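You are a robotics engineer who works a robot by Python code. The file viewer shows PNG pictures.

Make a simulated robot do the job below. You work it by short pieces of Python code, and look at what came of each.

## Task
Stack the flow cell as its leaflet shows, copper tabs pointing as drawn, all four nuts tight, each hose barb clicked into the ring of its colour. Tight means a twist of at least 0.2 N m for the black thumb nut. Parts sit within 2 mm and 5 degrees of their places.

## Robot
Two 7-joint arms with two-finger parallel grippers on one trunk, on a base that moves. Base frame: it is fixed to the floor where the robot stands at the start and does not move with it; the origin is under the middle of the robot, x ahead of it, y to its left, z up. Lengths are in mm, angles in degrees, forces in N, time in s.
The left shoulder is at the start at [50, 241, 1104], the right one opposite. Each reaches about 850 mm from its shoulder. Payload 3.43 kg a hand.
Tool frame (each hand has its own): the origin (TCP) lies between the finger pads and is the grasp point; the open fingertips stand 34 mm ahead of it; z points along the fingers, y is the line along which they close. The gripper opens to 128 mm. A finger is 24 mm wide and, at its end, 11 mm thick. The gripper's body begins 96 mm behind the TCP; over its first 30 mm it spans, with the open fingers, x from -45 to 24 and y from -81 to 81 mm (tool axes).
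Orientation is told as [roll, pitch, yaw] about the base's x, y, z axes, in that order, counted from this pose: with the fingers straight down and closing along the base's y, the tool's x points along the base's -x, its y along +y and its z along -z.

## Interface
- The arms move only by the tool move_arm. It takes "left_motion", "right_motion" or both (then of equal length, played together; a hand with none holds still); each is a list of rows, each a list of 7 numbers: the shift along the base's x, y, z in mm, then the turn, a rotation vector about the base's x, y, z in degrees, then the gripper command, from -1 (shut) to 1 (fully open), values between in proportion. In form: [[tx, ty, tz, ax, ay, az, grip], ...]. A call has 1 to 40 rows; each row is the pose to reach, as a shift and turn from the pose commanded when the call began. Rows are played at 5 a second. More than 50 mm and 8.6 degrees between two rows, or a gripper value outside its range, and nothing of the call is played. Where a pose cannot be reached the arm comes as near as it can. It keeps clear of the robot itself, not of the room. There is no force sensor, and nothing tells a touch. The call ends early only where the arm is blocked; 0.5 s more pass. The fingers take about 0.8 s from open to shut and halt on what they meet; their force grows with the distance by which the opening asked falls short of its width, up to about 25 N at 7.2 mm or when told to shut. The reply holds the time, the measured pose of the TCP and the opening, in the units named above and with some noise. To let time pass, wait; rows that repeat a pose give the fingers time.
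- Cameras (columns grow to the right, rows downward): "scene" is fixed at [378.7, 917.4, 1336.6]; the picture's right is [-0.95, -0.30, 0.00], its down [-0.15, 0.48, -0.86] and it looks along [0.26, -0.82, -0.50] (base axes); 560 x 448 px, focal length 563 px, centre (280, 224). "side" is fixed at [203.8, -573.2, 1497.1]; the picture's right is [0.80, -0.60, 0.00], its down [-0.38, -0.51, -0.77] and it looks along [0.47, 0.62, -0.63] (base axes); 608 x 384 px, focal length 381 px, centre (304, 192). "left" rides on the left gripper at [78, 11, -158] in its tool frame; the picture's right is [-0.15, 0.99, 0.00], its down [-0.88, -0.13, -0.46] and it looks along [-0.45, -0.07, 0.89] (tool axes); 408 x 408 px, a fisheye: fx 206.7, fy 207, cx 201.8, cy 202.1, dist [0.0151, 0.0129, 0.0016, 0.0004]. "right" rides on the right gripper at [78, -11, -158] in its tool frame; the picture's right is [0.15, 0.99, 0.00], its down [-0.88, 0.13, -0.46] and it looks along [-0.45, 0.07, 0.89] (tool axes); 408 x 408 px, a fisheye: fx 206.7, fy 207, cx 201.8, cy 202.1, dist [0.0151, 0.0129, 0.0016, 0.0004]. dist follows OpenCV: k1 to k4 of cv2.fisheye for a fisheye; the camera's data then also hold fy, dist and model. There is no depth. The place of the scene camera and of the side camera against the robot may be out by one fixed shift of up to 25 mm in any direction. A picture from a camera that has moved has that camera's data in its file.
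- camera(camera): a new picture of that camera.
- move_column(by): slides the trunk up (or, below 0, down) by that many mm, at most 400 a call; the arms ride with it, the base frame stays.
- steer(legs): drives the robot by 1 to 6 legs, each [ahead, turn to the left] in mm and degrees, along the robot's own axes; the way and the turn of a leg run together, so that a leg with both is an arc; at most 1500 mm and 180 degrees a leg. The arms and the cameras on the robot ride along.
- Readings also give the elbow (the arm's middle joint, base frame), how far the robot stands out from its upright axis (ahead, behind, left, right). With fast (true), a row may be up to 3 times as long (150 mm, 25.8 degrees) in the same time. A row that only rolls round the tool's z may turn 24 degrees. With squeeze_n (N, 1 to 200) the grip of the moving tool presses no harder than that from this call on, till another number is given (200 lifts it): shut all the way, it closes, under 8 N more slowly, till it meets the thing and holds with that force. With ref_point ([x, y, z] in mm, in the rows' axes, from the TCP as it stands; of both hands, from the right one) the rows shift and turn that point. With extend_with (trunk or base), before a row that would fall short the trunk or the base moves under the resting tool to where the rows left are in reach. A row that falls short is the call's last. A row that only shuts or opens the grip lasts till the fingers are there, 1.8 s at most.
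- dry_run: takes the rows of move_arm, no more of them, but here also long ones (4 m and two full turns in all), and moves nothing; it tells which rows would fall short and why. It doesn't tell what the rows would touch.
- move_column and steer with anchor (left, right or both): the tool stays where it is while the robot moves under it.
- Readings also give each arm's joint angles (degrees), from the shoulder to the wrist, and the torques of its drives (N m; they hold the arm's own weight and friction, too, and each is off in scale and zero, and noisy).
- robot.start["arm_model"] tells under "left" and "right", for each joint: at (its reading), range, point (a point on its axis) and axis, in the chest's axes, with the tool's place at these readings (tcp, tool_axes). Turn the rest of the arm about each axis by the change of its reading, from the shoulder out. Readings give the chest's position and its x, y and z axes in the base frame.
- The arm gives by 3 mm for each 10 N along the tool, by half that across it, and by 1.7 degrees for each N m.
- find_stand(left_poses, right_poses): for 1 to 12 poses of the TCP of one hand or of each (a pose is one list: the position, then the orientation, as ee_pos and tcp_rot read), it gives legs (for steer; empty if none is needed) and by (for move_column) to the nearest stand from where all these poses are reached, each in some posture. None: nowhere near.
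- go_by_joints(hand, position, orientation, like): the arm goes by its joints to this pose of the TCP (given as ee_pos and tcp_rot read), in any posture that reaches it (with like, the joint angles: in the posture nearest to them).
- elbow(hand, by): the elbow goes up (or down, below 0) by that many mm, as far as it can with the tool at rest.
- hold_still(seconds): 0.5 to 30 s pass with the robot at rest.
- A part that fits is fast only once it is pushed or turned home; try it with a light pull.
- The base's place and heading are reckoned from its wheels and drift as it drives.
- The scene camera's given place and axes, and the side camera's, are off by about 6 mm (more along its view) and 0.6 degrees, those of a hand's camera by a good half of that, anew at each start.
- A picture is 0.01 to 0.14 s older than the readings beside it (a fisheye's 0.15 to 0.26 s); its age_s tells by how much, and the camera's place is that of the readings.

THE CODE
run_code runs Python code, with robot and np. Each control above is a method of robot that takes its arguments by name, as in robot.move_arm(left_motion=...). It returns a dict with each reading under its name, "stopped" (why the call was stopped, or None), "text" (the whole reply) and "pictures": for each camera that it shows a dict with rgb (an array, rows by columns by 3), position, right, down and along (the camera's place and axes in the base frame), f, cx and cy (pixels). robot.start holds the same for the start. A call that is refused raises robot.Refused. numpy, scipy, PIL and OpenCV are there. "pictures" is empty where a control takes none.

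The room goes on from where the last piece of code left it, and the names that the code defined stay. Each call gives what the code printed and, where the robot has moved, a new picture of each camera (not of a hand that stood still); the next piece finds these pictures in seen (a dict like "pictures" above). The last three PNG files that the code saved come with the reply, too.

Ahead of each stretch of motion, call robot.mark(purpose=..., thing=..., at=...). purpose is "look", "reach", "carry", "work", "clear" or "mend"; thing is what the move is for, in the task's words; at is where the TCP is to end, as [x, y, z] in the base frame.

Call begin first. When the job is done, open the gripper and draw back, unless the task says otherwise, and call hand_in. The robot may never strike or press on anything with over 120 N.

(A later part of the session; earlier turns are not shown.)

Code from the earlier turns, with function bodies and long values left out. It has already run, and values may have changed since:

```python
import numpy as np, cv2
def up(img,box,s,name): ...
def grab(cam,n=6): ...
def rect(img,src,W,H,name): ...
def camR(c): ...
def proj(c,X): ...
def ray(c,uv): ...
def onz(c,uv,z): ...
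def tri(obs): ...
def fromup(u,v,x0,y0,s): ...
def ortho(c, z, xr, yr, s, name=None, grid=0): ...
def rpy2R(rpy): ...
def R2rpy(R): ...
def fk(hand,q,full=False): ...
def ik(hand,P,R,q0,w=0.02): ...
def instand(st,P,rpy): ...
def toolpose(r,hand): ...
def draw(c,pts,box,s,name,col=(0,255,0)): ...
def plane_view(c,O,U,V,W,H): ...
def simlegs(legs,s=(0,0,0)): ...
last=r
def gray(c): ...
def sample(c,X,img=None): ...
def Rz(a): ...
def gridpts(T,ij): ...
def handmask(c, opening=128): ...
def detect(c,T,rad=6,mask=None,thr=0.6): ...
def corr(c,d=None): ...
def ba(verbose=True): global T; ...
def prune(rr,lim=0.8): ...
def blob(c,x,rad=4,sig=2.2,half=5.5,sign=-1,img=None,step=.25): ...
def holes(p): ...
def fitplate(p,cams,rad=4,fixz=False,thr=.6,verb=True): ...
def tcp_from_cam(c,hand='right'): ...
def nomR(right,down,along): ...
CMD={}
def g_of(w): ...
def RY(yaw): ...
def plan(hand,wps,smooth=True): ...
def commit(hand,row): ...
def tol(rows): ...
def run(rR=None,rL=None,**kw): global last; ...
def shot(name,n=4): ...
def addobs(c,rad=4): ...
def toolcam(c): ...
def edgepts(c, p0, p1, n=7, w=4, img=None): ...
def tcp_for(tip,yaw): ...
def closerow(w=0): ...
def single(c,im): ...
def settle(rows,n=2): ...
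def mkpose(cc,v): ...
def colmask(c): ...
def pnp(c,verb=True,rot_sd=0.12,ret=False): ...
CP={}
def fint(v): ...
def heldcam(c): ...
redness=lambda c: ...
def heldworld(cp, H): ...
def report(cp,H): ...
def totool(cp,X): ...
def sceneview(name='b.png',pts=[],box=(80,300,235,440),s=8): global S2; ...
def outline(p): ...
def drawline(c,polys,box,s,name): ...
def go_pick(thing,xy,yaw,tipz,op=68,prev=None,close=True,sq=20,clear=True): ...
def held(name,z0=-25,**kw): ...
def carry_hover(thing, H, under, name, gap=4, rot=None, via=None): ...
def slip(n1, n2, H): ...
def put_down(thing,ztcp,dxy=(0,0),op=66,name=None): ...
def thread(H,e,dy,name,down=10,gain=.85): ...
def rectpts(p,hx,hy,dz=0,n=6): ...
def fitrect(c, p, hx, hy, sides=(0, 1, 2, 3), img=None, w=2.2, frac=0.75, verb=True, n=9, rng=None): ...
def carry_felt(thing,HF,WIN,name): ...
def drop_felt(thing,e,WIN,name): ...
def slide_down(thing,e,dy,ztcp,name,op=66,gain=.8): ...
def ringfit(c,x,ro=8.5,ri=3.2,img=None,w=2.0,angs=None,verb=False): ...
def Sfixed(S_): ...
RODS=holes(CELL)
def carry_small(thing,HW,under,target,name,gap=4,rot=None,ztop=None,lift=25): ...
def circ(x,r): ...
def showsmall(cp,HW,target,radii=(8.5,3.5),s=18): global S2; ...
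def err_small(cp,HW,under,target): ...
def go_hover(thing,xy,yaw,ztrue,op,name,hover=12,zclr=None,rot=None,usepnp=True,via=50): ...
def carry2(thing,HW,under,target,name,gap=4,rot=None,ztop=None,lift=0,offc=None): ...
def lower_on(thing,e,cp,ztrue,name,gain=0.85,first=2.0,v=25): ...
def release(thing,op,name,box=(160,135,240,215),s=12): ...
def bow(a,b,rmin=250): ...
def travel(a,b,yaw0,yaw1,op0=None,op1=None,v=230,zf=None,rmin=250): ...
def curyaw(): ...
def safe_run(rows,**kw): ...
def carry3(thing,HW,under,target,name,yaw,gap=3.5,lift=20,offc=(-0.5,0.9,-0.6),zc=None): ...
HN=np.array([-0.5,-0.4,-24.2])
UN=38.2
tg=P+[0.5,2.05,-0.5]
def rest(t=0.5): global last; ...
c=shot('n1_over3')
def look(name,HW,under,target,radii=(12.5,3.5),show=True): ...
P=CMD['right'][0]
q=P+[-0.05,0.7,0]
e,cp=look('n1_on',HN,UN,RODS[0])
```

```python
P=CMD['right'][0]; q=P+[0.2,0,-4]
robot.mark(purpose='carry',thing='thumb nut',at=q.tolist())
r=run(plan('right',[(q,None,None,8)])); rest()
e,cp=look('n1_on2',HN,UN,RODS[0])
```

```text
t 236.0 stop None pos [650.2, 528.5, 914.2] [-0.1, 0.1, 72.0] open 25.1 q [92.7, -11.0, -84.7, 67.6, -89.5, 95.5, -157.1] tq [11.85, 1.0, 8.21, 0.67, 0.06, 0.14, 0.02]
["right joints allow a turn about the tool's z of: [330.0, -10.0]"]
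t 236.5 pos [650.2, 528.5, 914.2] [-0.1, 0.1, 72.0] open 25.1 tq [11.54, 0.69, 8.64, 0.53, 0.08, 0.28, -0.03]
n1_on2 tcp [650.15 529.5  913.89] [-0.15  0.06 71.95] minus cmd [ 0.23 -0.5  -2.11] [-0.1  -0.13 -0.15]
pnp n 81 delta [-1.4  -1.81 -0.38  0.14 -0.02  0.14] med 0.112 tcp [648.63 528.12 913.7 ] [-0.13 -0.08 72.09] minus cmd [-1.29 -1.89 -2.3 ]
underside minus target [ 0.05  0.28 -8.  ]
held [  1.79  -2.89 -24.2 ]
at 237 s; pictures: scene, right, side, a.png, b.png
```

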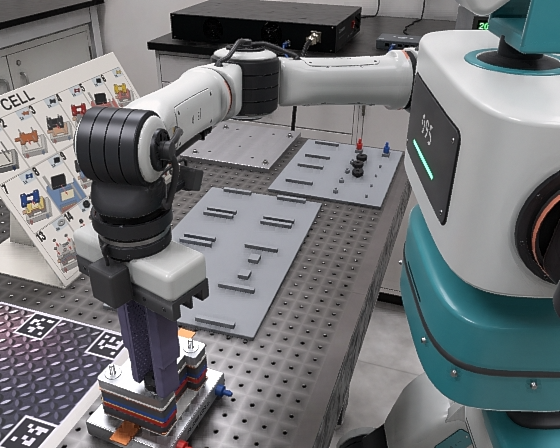

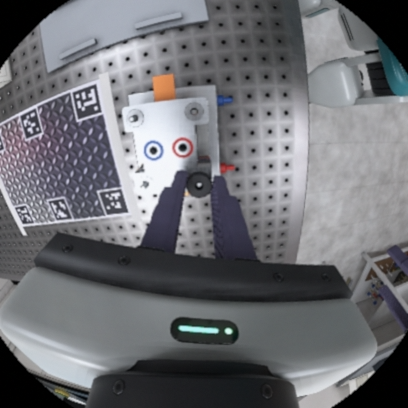

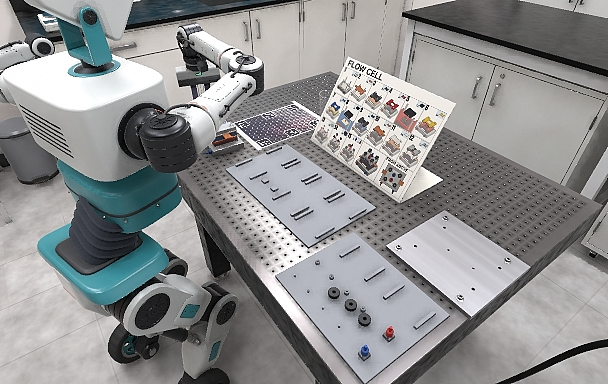

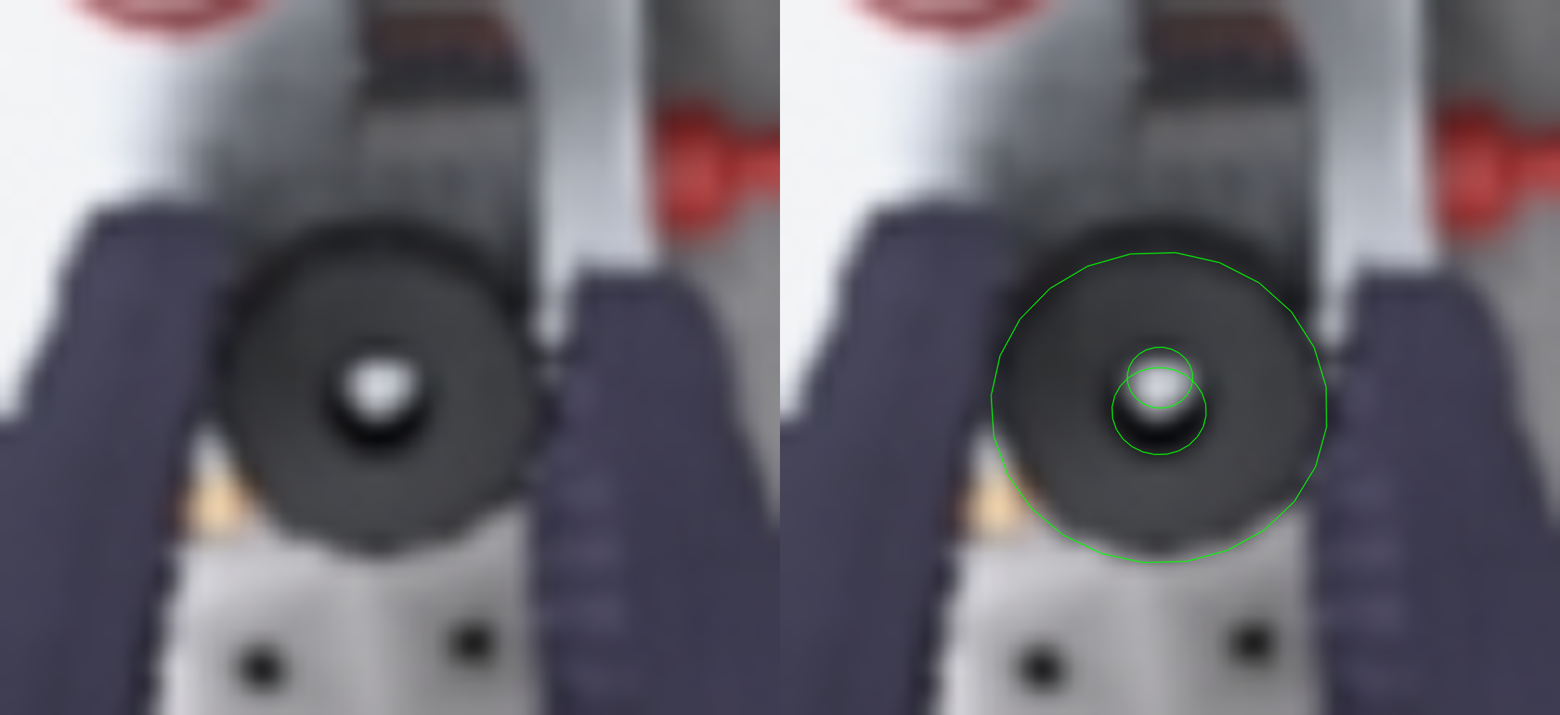

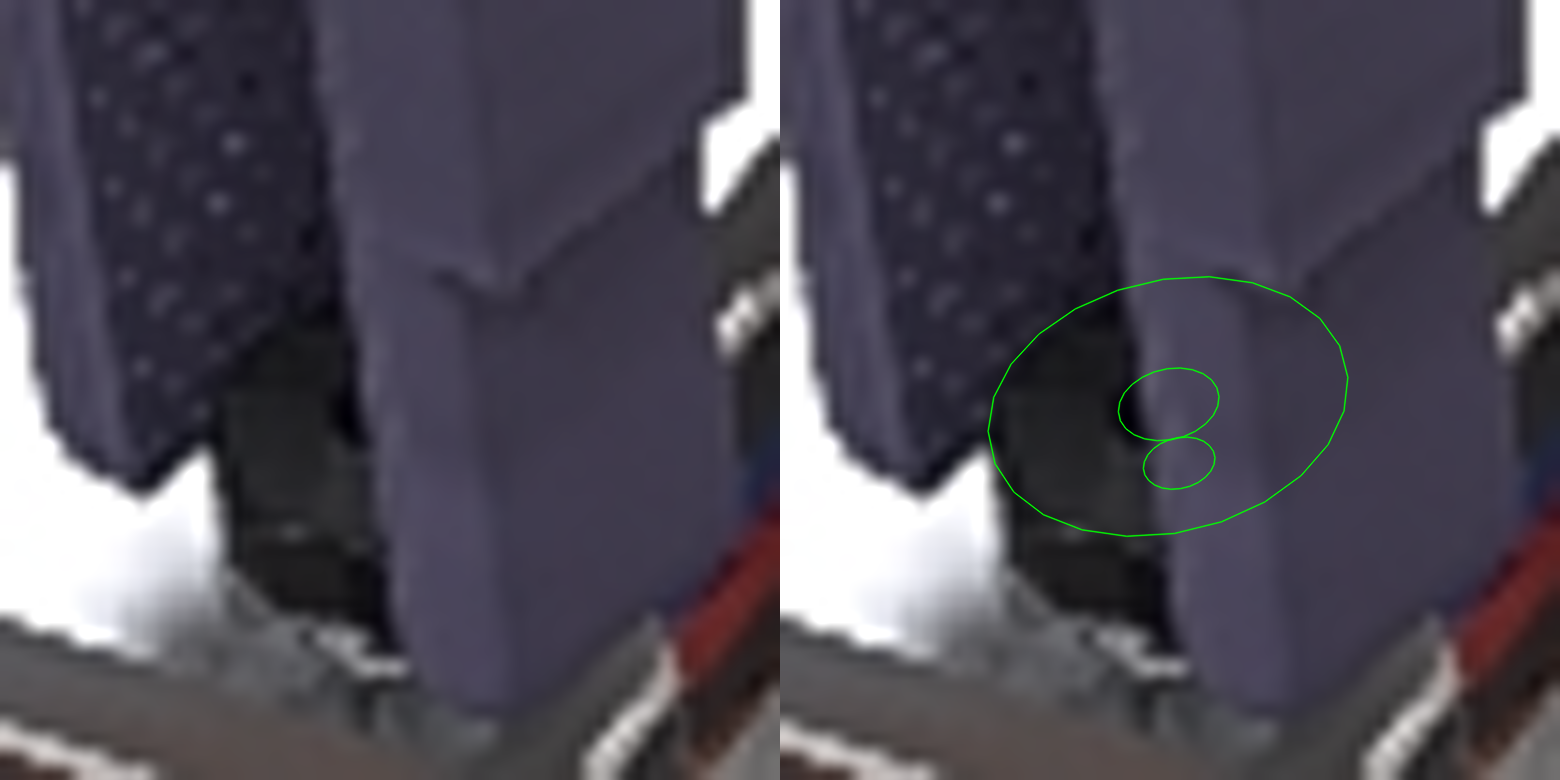

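```python
P=CMD['right'][0]; q=P+[0,-0.1,-3.5]
robot.mark(purpose='carry',thing='thumb nut',at=q.tolist())
r=run(plan('right',[(q,None,None,8)])); rest()
e,cp=look('n1_on3',HN,UN,RODS[0])
```

```text
t 237.7 stop None pos [650.2, 528.5, 914.2] [-0.1, 0.1, 72.0] open 25.1 q [92.6, -11.0, -84.8, 67.5, -89.5, 95.5, -157.2] tq [9.19, -0.11, 5.7, 0.1, -0.01, 0.19, -0.09]
["right joints allow a turn about the tool's z of: [330.0, -10.0]"]
t 238.2 pos [650.2, 528.5, 914.2] [-0.1, 0.1, 72.0] open 25.1 tq [9.32, 0.58, 5.83, 0.4, 0.03, 0.12, -0.06]
n1_on3 tcp [650.15 529.47 913.94] [-0.18  0.02 71.95] minus cmd [ 0.23 -0.43  1.44] [-0.07 -0.16 -0.15]
pnp n 80 delta [-1.39 -1.79 -0.49  0.14 -0.02  0.16] med 0.123 tcp [648.61 528.13 913.64] [-0.15 -0.12 72.1 ] minus cmd [-1.31 -1.78  1.14]
underside minus target [ 0.06  0.31 -8.06]
held [  1.75  -2.9  -24.2 ]
at 238 s; pictures: scene, side, a.png, b.png
```

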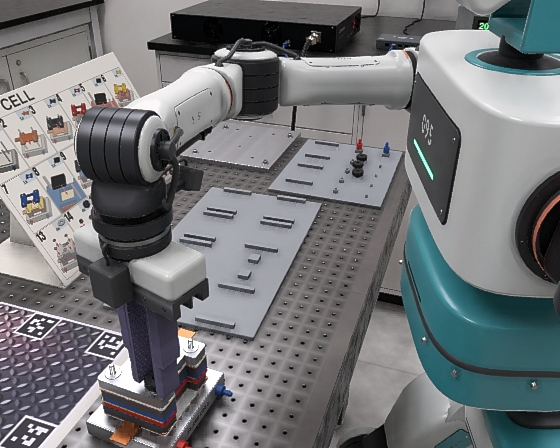

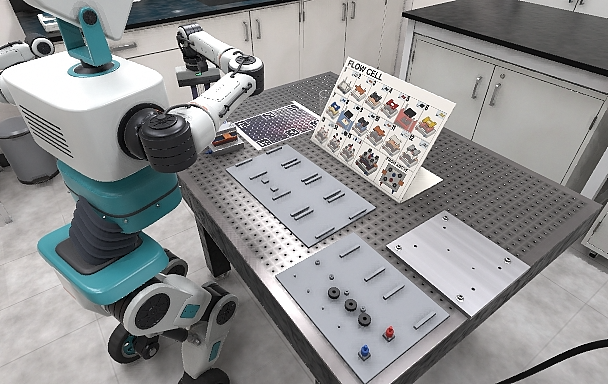

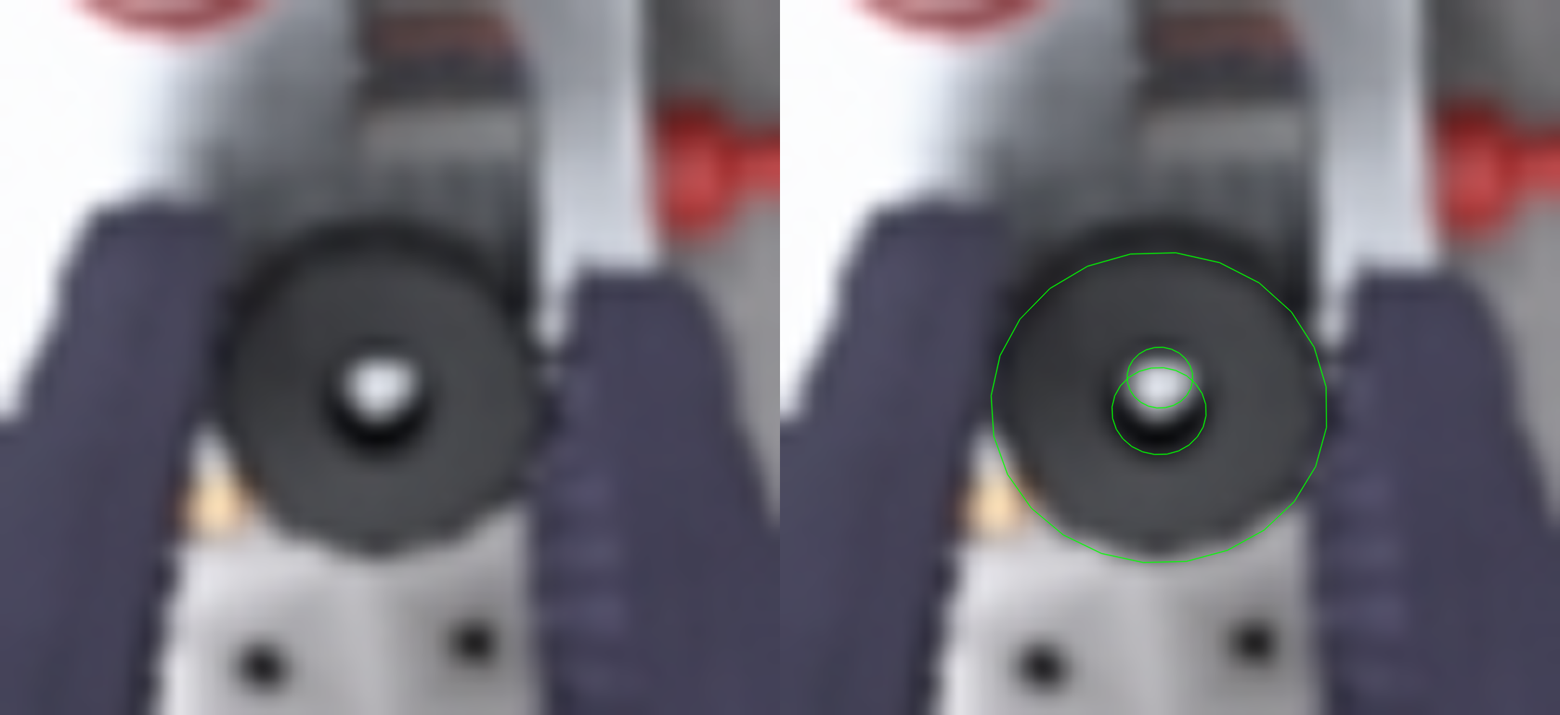

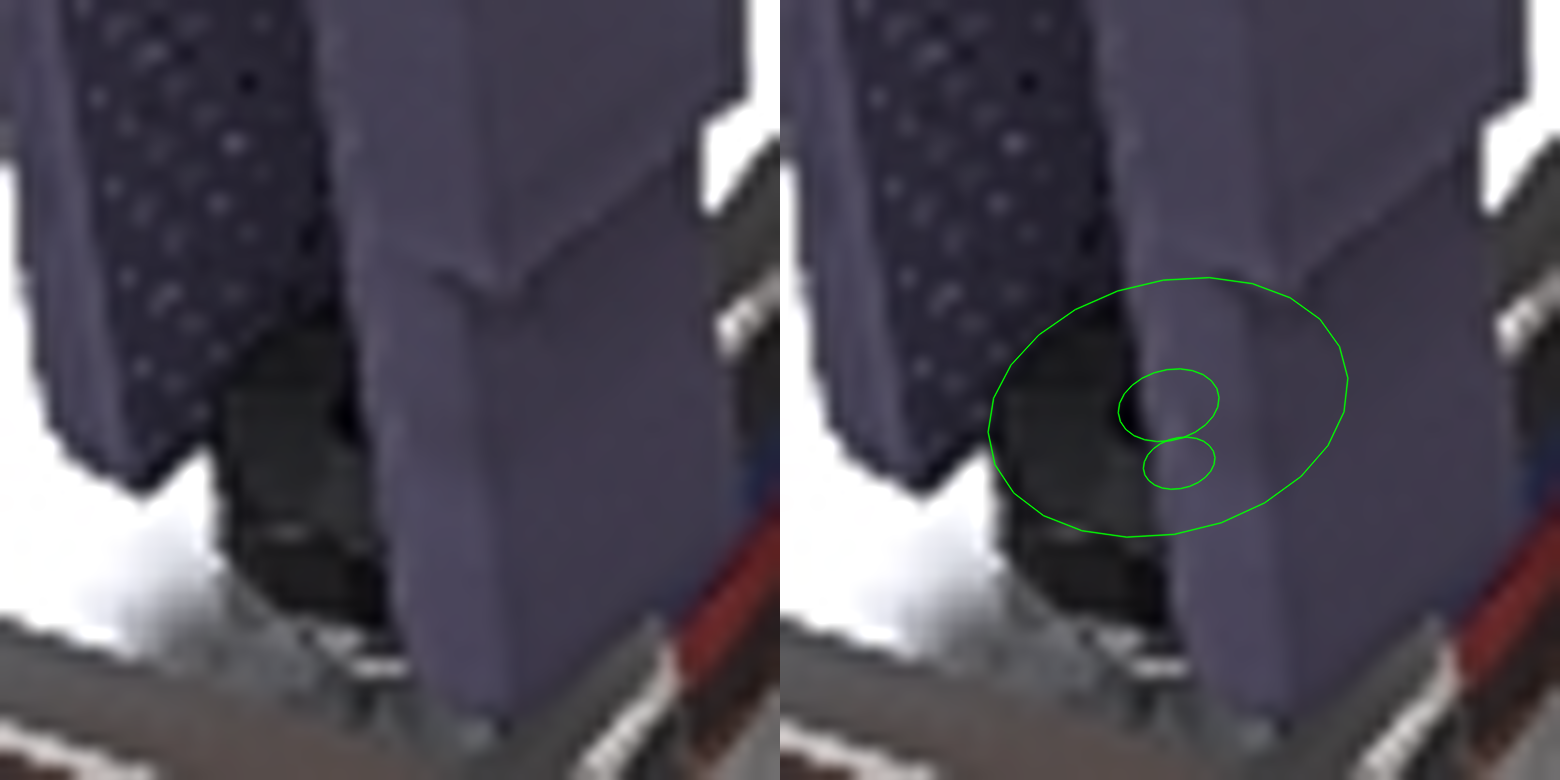

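```python
def spin_rows(deg,dz=0,ecc=0.0,grip=None,step=22.0,ease=True):
    """deg<0: clockwise from above. ecc: nut's offset from the wrist axis along tool x"""
    g=CMD['right'][2] if grip is None else grip
    n=int(np.ceil(abs(deg)/step))+(1 if ease else 0)
    prof=np.r_[.5,np.ones(n-2),.5] if ease and n>2 else np.ones(n); ss=np.cumsum(prof)/prof.sum()
    ev=CMD['right'][1]@np.array([ecc,0,0])
    return np.array([np.r_[ev-Rz(deg*s)@ev+[0,0,dz*s],0,0,deg*s,g] for s in ss])
robot.mark(purpose='work',thing='thumb nut',at=(CMD['right'][0]+[0,0,0]).tolist())
try:
    r=run(spin_rows(-167,0,0.6))
except robot.Refused as ex:
    print('refused',ex); r=run(spin_rows(-167,0,0.6),fast=True)
rest()
e,cp=look('n1_t1',HN,UN,RODS[0])
print([blob(cp,[x,y,869.8],rad=3,sig=2.6,half=5.5)[0] for x,y in [(659.9,491.9),(689.8,489.1)]])
```

```text
t 240.4 stop None pos [651.4, 528.5, 912.0] [0.0, 0.3, -94.7] open 25.1 q [93.8, -10.4, -86.3, 68.3, -87.7, 93.8, 9.6] tq [9.38, 0.69, 5.96, 0.16, 0.04, 0.11, 0.05]
["right joints allow a turn about the tool's z of: [160.0, -180.0]"]
t 240.9 pos [651.4, 528.5, 912.0] [0.0, 0.3, -94.7] open 25.1 tq [9.39, 0.96, 6.06, 0.3, -0.02, 0.08, -0.01]
n1_t1 tcp [649.77 528.44 913.11] [  0.04   0.3  -94.71] minus cmd [ 0.09 -0.29  0.61] [ 0.29 -0.07  0.19]
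pnp n 127 delta [ 0.37  1.14 -0.51 -0.34  0.16  0.13] med 0.075 tcp [649.86 528.65 913.04] [ -0.09  -0.05 -94.58] minus cmd [ 0.18 -0.08  0.54]
underside minus target [-0.01  0.17 -8.66]
held [ -0.28  -2.51 -24.2 ]
[array([659.94, 491.17, 869.8 ]), None]
at 241 s; pictures: scene, right, side, a.png, b.png
```

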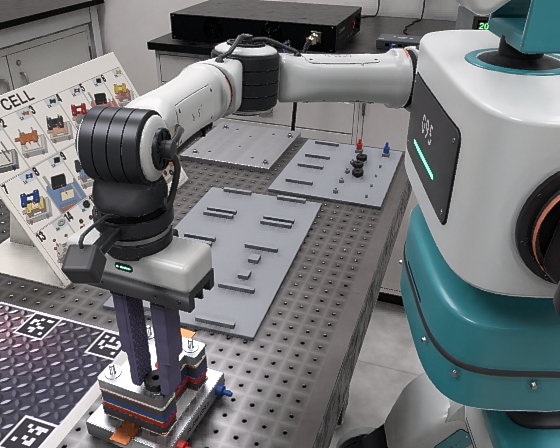

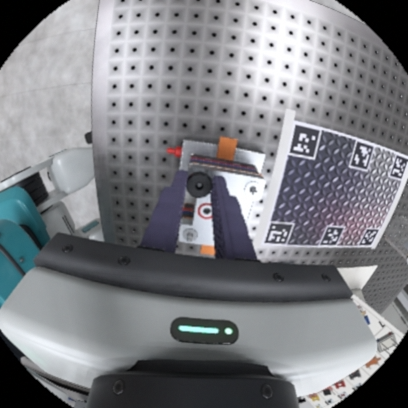

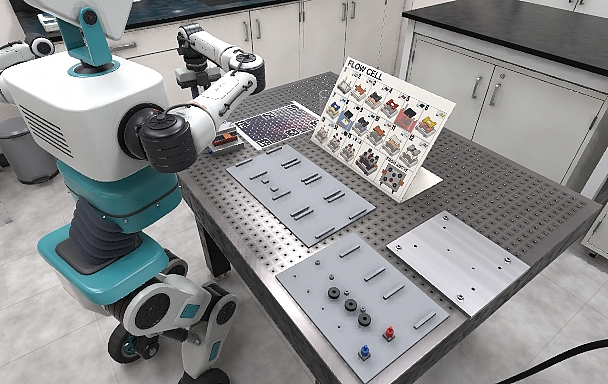

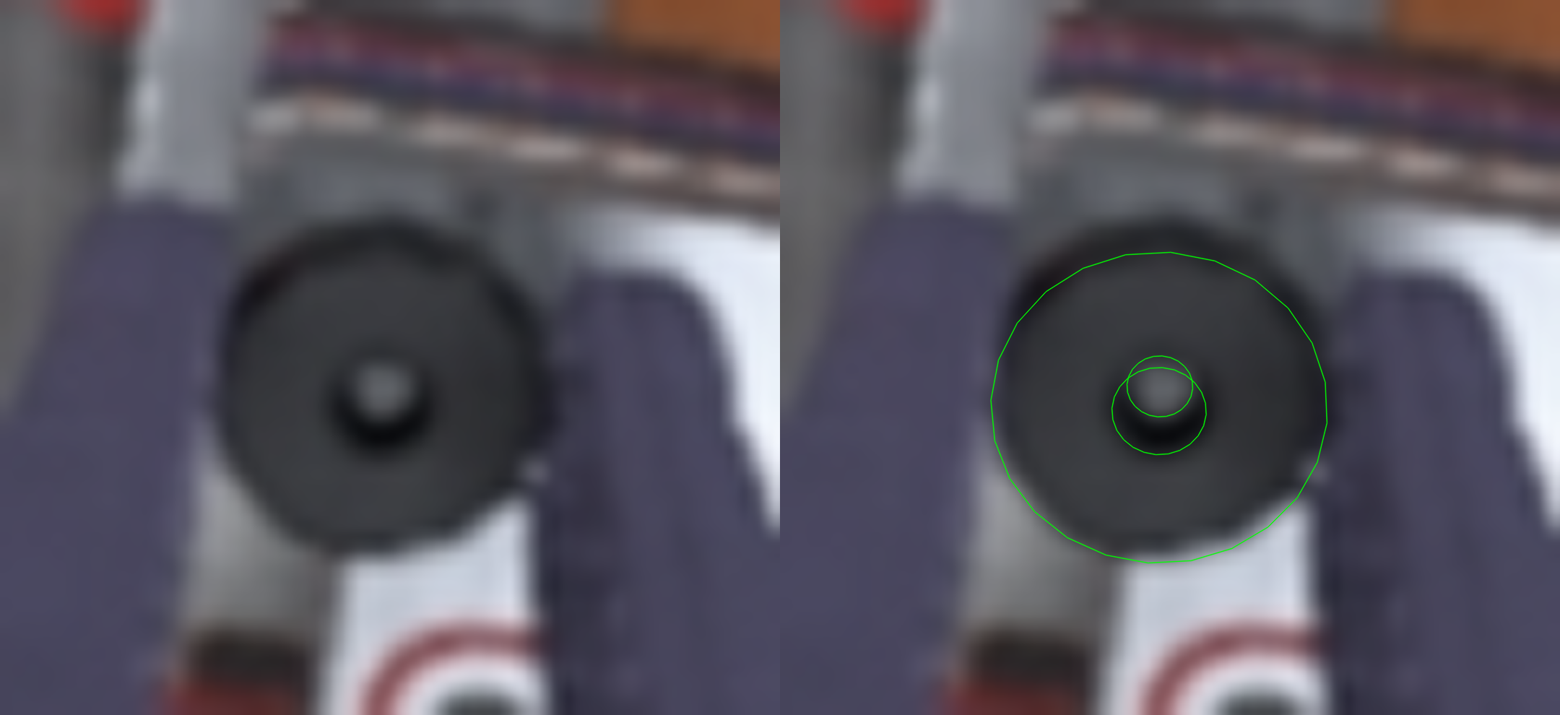

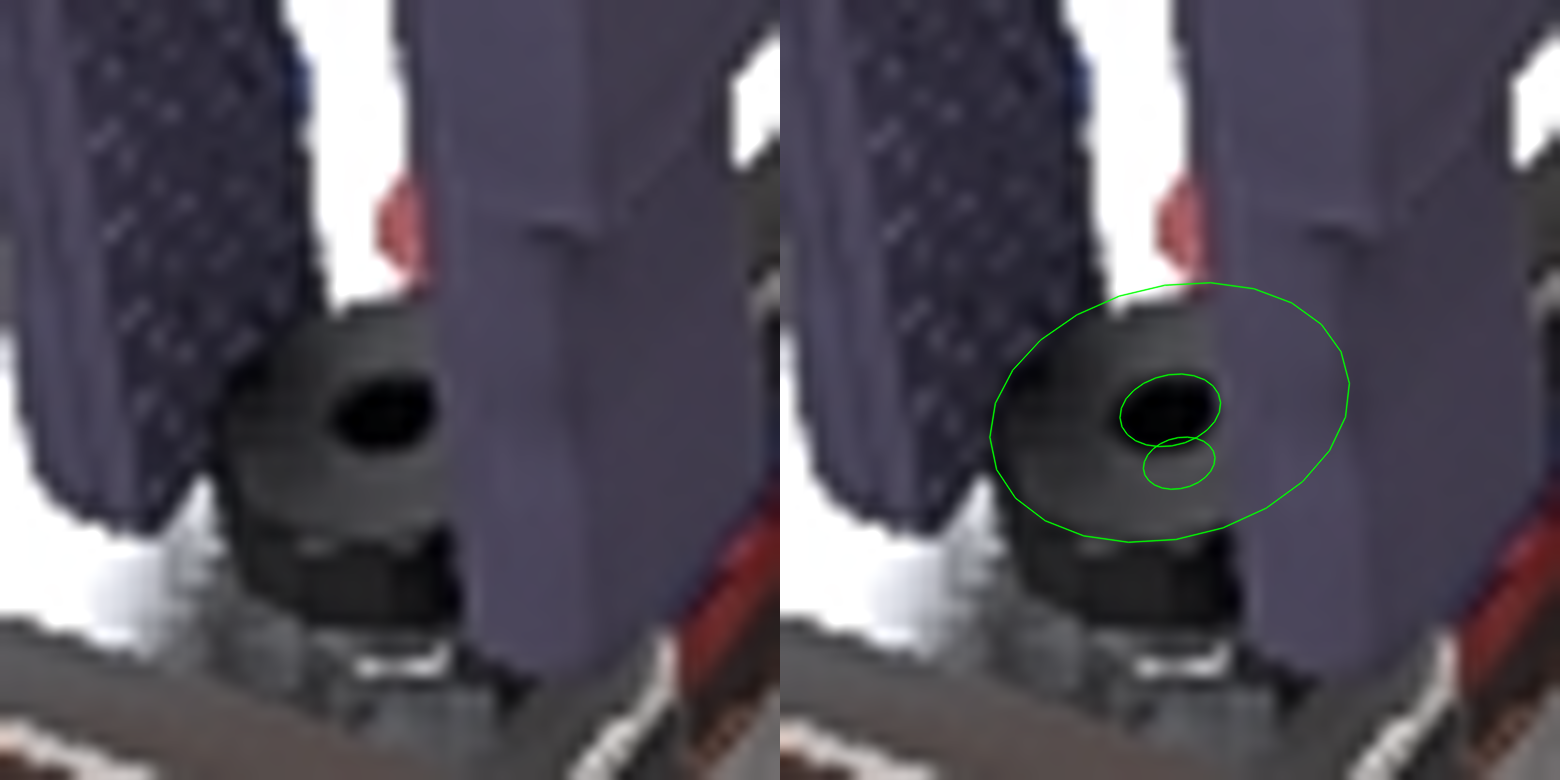

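```python
r=run(spin_rows(-156,0,0.6)); rest()
e,cp=look('n1_t2',HN,UN,RODS[0])
print([blob(cp,[x,y,869.8],rad=3,sig=2.6,half=5.5)[0] for x,y in [(659.9,491.9),(689.8,489.1)]])
```

```text
t 243.1 stop None pos [650.4, 529.6, 913.9] [-0.1, 0.3, 109.2] open 25.1 q [96.0, -11.0, -89.3, 67.5, -84.5, 92.1, 165.6] tq [10.0, -0.05, 6.16, 0.17, 0.26, 0.59, 0.03]
["right joints allow a turn about the tool's z of: [10.0, -330.0]"]
t 243.6 pos [650.4, 529.6, 913.9] [-0.2, 0.3, 109.1] open 25.1 tq [9.76, 0.73, 6.45, 0.47, 0.21, 0.51, 0.0]
n1_t2 tcp [649.99 529.83 913.2 ] [ -0.02   0.22 109.17] minus cmd [ 0.45 -0.07  0.7 ] [-0.2  -0.09  0.07]
pnp n 118 delta [-1.48 -2.08 -0.82  0.09 -0.06  0.02] med 0.094 tcp [648.66 528.   912.45] [ -0.11   0.15 109.19] minus cmd [-0.88 -1.9  -0.05]
underside minus target [-0.18  0.38 -9.25]
held [ -3.36  -3.13 -24.2 ]
[array([659.67, 492.13, 869.8 ]), array([689.76, 489.49, 869.8 ])]
at 244 s; pictures: scene, right, side, a.png, b.png
```

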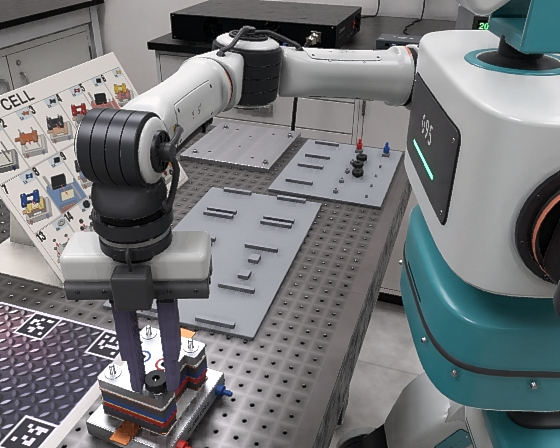

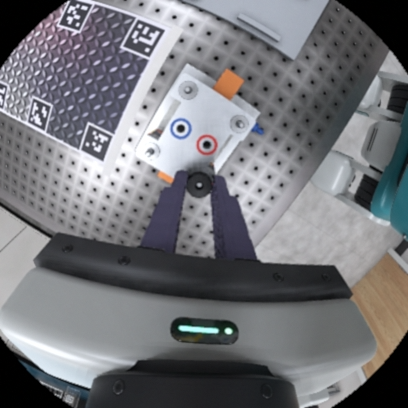

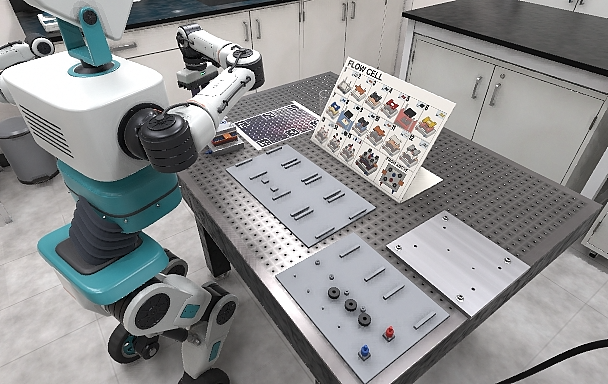

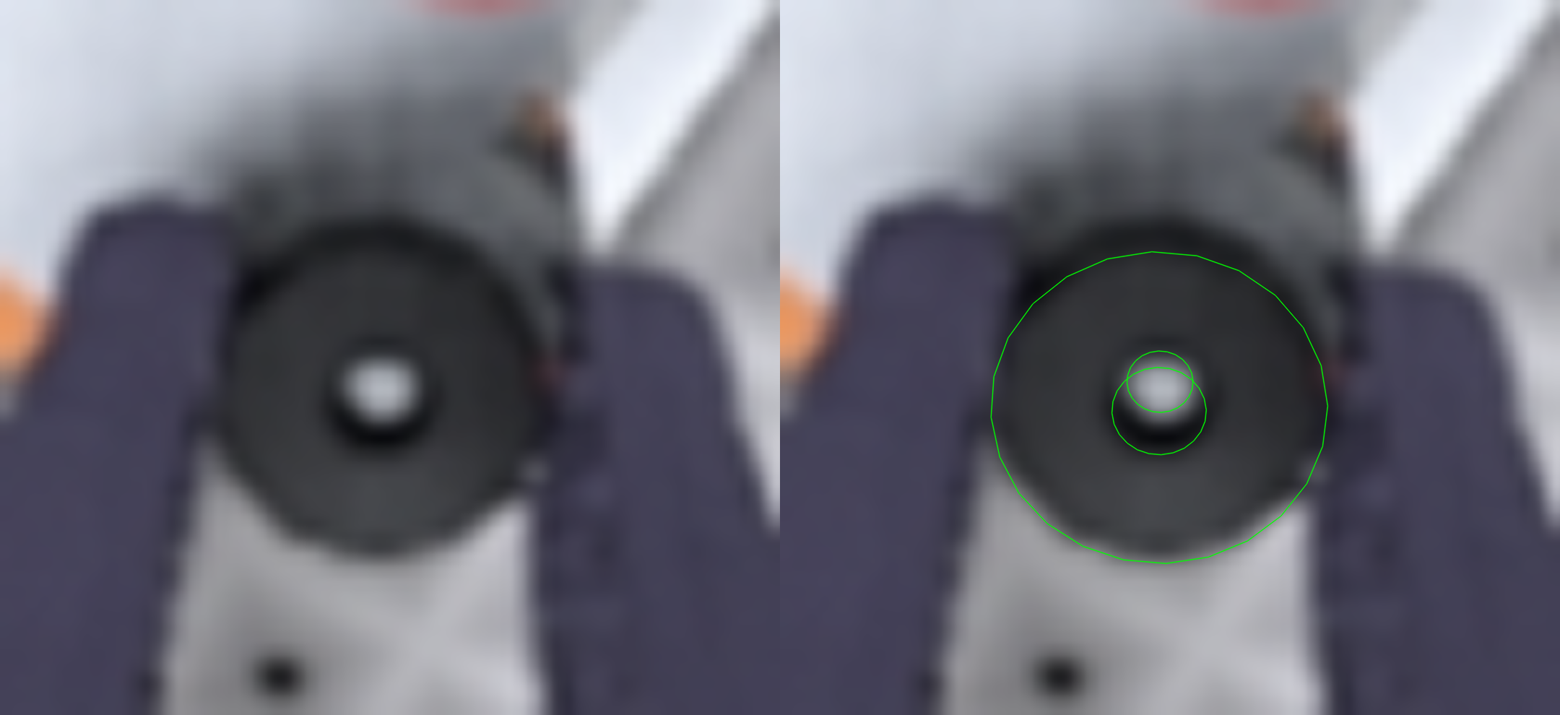

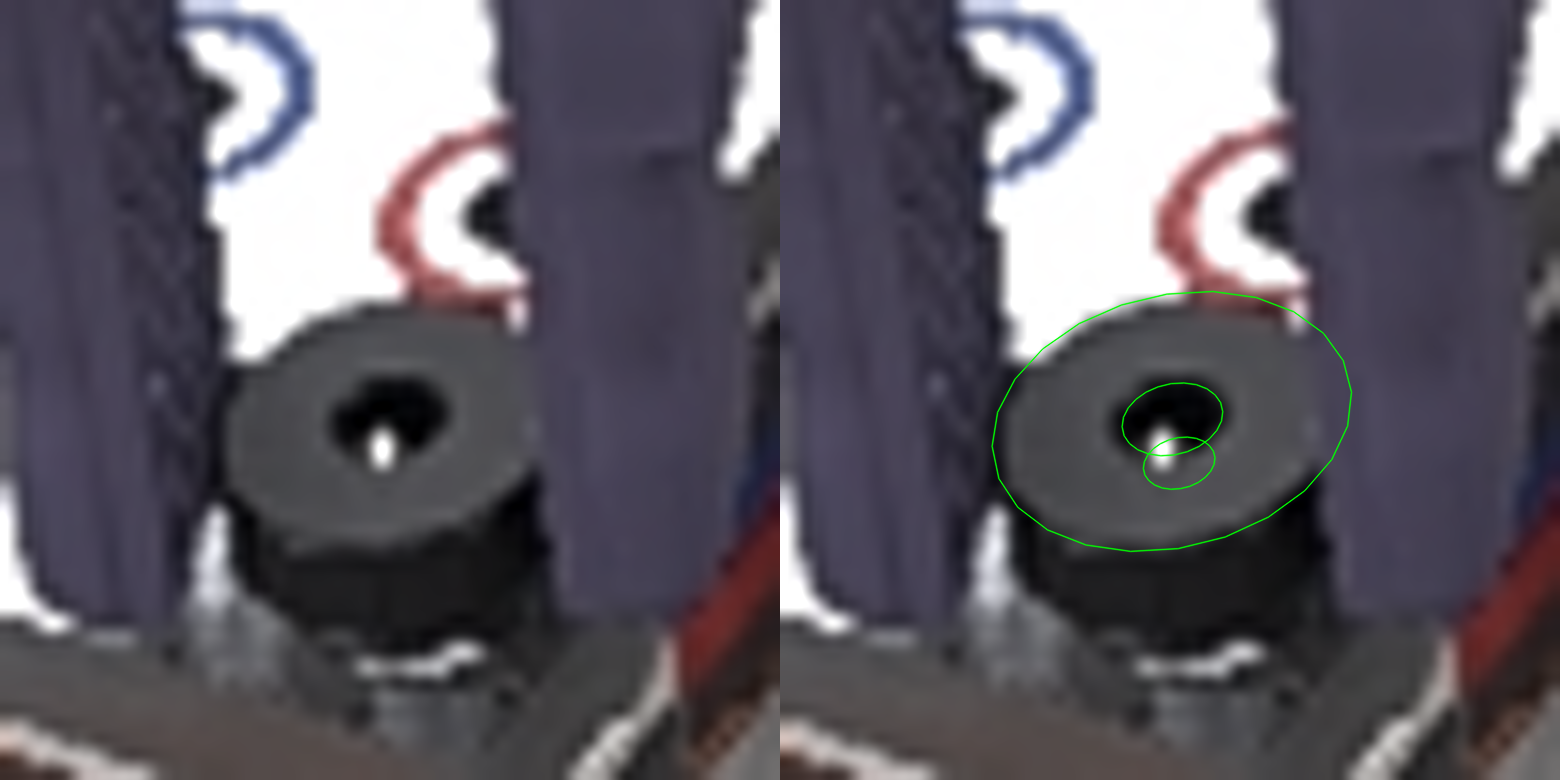

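```python
def rewind_rows(deg,shift=(0,0,0),op=33,step=23.5):
    g=g_of(op); n=int(np.ceil(abs(deg)/step))+1
    prof=np.r_[.5,np.ones(n-2),.5]; ss=np.cumsum(prof)/prof.sum(); sh=np.asarray(shift,float)
    rows=[np.r_[0,0,0,0,0,0,g]]+[np.r_[sh*min(1,s*2),0,0,deg*s,g] for s in ss]
    return np.array(rows+[np.r_[rows[-1][:6],-1]])
def stroke_rows(r0,deg,dz,step=22.0):
    s=spin_rows(deg,dz,0,grip=-1,step=step); s[:,:6]+=r0[:6]; return s
P=CMD['right'][0]; C0=np.array([649.74,529.33])
robot.mark(purpose='work',thing='thumb nut',at=[C0[0],C0[1],P[2]+0.8])
a=rewind_rows(330,np.r_[C0-P[:2],2.0]); b=stroke_rows(a[-1],-330,-1.2)
print(len(a),len(b))
r=safe_run(np.vstack([a,b])); rest()
e,cp=look('n1_t3',HN,UN,RODS[0])
print([blob(cp,[x,y,869.8],rad=3,sig=2.6,half=5.5)[0] for x,y in [(659.9,491.9),(689.8,489.1)]])
```

```text
18 16
t 251.8 stop None pos [649.7, 528.4, 911.5] [0.2, 0.5, 109.3] open 24.2 q [95.8, -11.1, -89.3, 67.1, -84.5, 92.4, 165.3] tq [10.62, -0.65, 7.28, -0.2, 0.09, -0.25, 0.05]
["right joints allow a turn about the tool's z of: [10.0, -330.0]"]
t 252.3 pos [649.8, 528.4, 911.5] [0.3, 0.6, 109.1] open 24.2 tq [10.1, -0.69, 7.67, -0.32, 0.09, -0.19, -0.07]
n1_t3 tcp [650.22 529.09 911.63] [  0.27   0.54 109.08] minus cmd [ 0.48 -0.24 -1.67] [-0.6   0.08 -0.02]
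pnp n 117 delta [-1.05 -2.41 -0.57  0.15 -0.03  0.11] med 0.093 tcp [649.15 527.02 911.21] [  0.19   0.41 109.19] minus cmd [-0.59 -2.31 -2.09]
underside minus target [  0.18  -0.83 -10.49]
held None
[array([659.57, 492.23, 869.8 ]), array([689.63, 489.51, 869.8 ])]
at 252 s; pictures: scene, side, a.png, b.png
```

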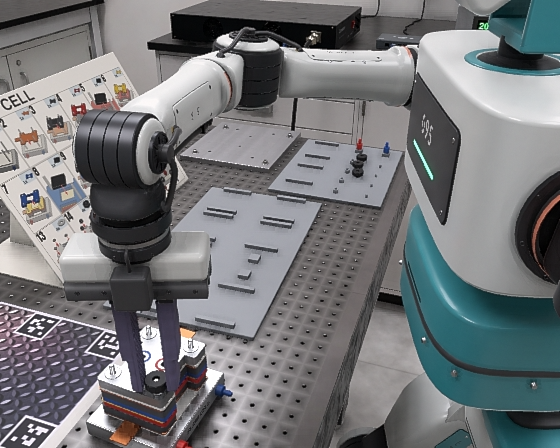

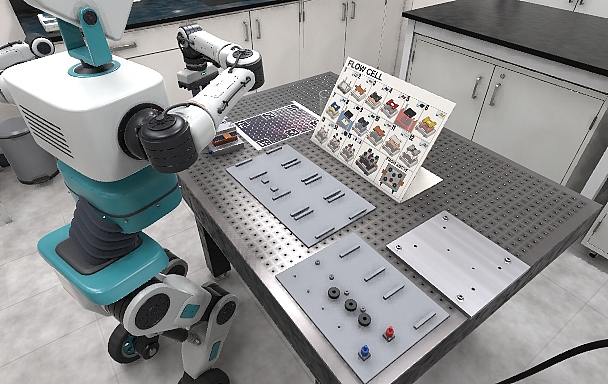

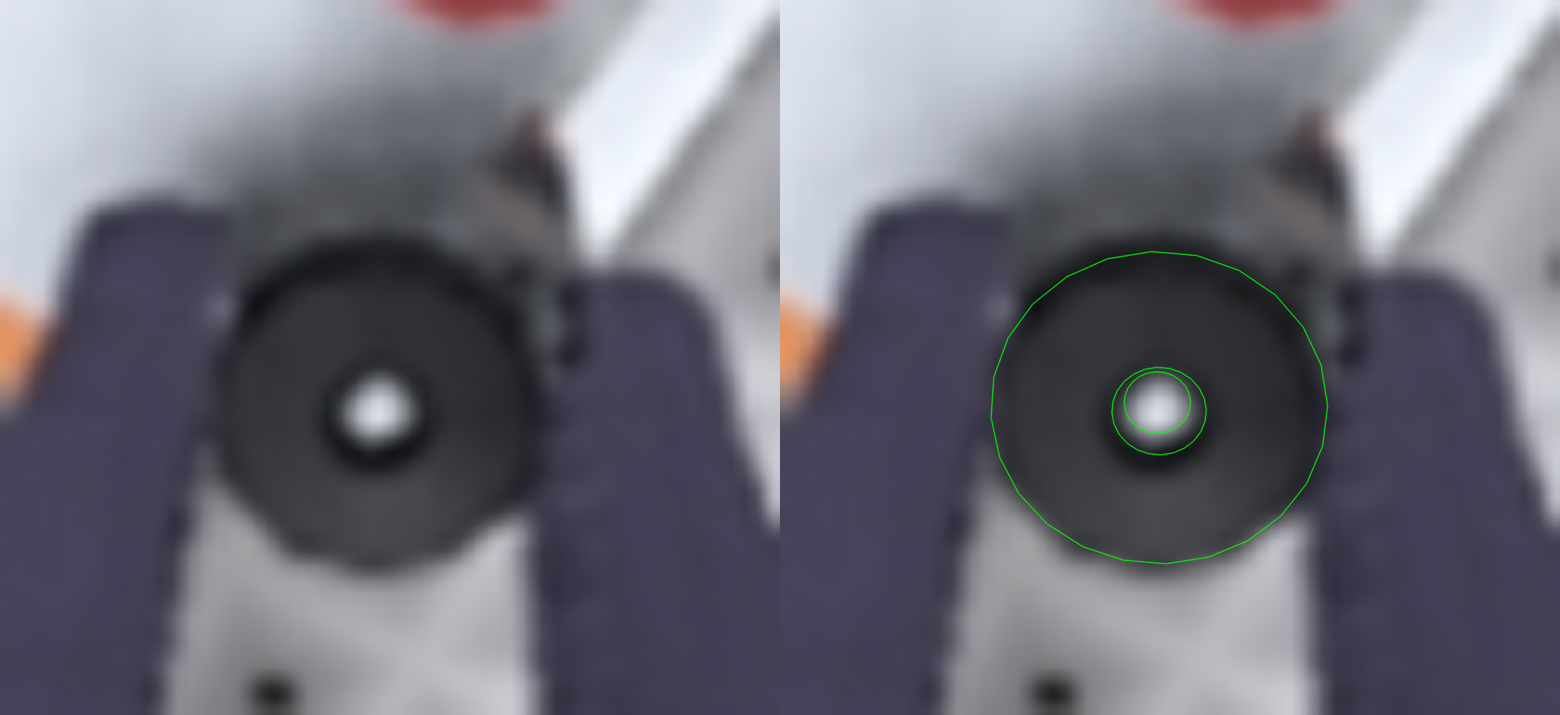

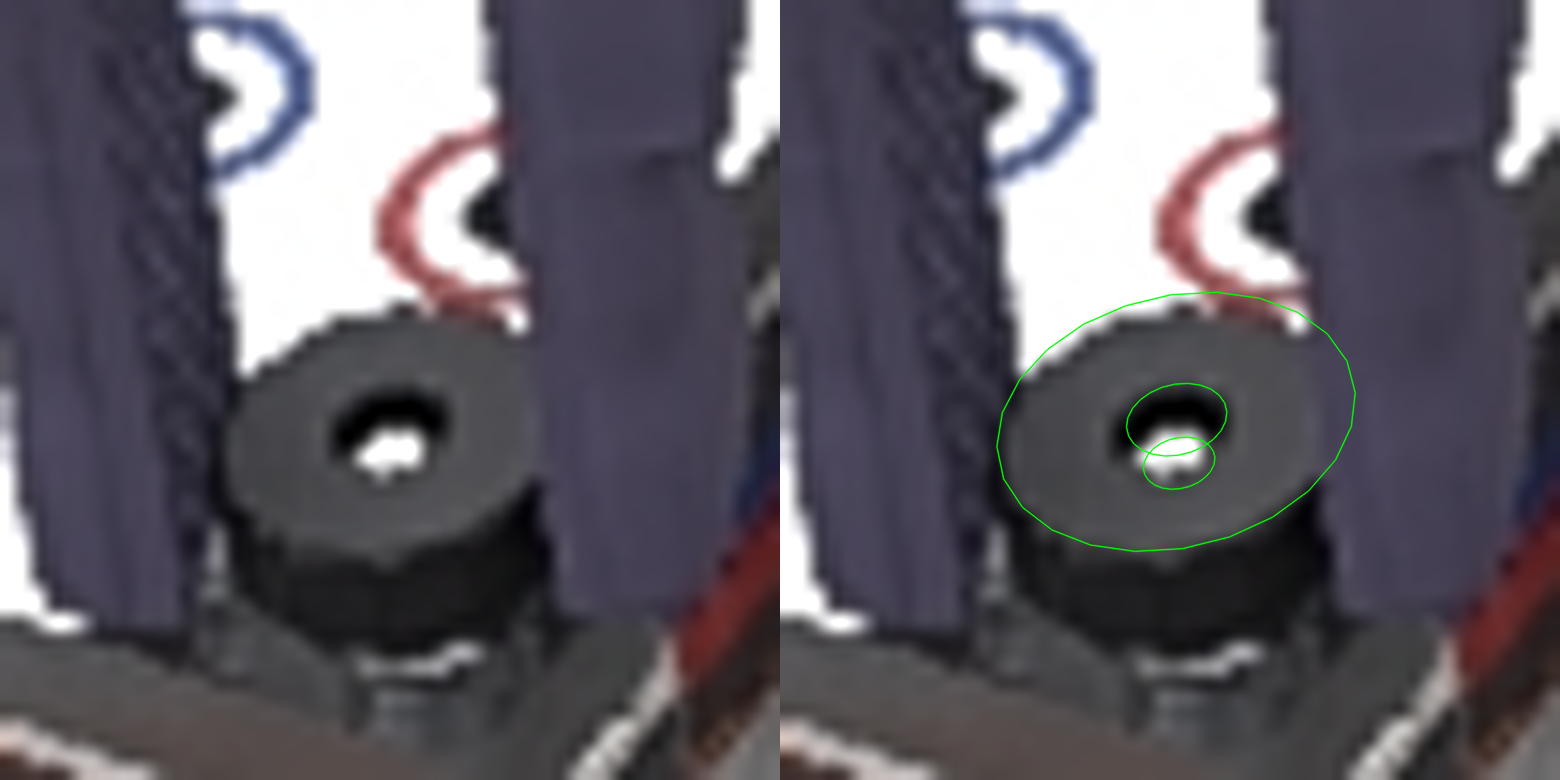

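```python
def twist():
    r=last; lag=(r['right_tcp_rot'][2]-curyaw()+180)%360-180
    return r['right_joint torques'][6],round(lag,2),r['right_opening']
def cellpose(cp): 
    p=[blob(cp,[x,y,869.8],rad=4,sig=2.6,half=5.5) for x,y in [(659.7,492.1),(689.7,489.4)]]
    return [(np.round(a[:2],2) if a is not None else None,round(float(s),2)) for a,s in p]
P=CMD['right'][0]
robot.mark(purpose='work',thing='thumb nut',at=(P-[0,0,1]).tolist())
a=rewind_rows(330,[0,0.2,0]); b=stroke_rows(a[-1],-180,-0.6)
r=safe_run(np.vstack([a,b])); print(twist())
for k in range(2):
    tq,lag,op=twist()
    if tq>0.12 or lag>0.45: break
    r=run(spin_rows(-75,-0.25)); print(twist())
rest(); print(twist())
e,cp=look('n1_t4',HN,UN,RODS[0]); print(cellpose(cp))
```

```text
t 259.6 stop None pos [650.2, 528.4, 911.2] [0.2, 0.3, -101.1] open 23.5 q [94.7, -10.4, -87.0, 68.6, -86.8, 93.5, 16.4] tq [10.65, -0.81, 8.27, 0.87, 0.34, 0.28, 0.04]
["right joints allow a turn about the tool's z of: [160.0, -180.0]"]
(0.04, np.float64(-0.2), 23.5)
t 260.9 stop None pos [650.1, 528.8, 911.0] [0.2, 0.2, -176.0] open 23.5 q [95.9, -10.8, -88.6, 67.9, -85.1, 92.7, 90.8] tq [11.51, 1.48, 8.17, 0.28, -0.04, 0.03, 0.05]
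["right joints allow a turn about the tool's z of: [80.0, -260.0]"]
(0.05, np.float64(-0.1), 23.5)
t 262.2 stop None pos [650.8, 529.0, 909.4] [0.1, 0.5, 109.2] open 23.5 q [96.5, -11.2, -89.4, 67.1, -83.9, 92.3, 165.2] tq [11.17, -0.01, 7.49, 0.37, 0.39, 0.51, 0.11]
["right joints allow a turn about the tool's z of: [10.0, -330.0]"]
(0.11, np.float64(0.1), 23.5)
t 262.7 pos [650.8, 529.0, 909.4] [0.1, 0.5, 109.1] open 23.5 tq [10.8, 0.14, 7.92, 0.15, 0.38, 0.51, 0.03]
(0.03, np.float64(-0.0), 23.5)
n1_t4 tcp [650.14 529.18 910.01] [  0.05   0.59 109.18] minus cmd [ 0.4  -0.35 -2.19] [-0.58 -0.15  0.08]
pnp n 118 delta [-1.25 -1.71 -0.18  0.2   0.02  0.12] med 0.097 tcp [648.71 527.95 910.07] [  0.    0.4 109.3] minus cmd [-1.03 -1.58 -2.13]
underside minus target [ -0.14   0.15 -11.63]
held None
[(array([659.58, 492.3 ]), 0.95), (array([689.59, 489.63]), 0.96)]
at 263 s; pictures: scene, side, a.png, b.png
```

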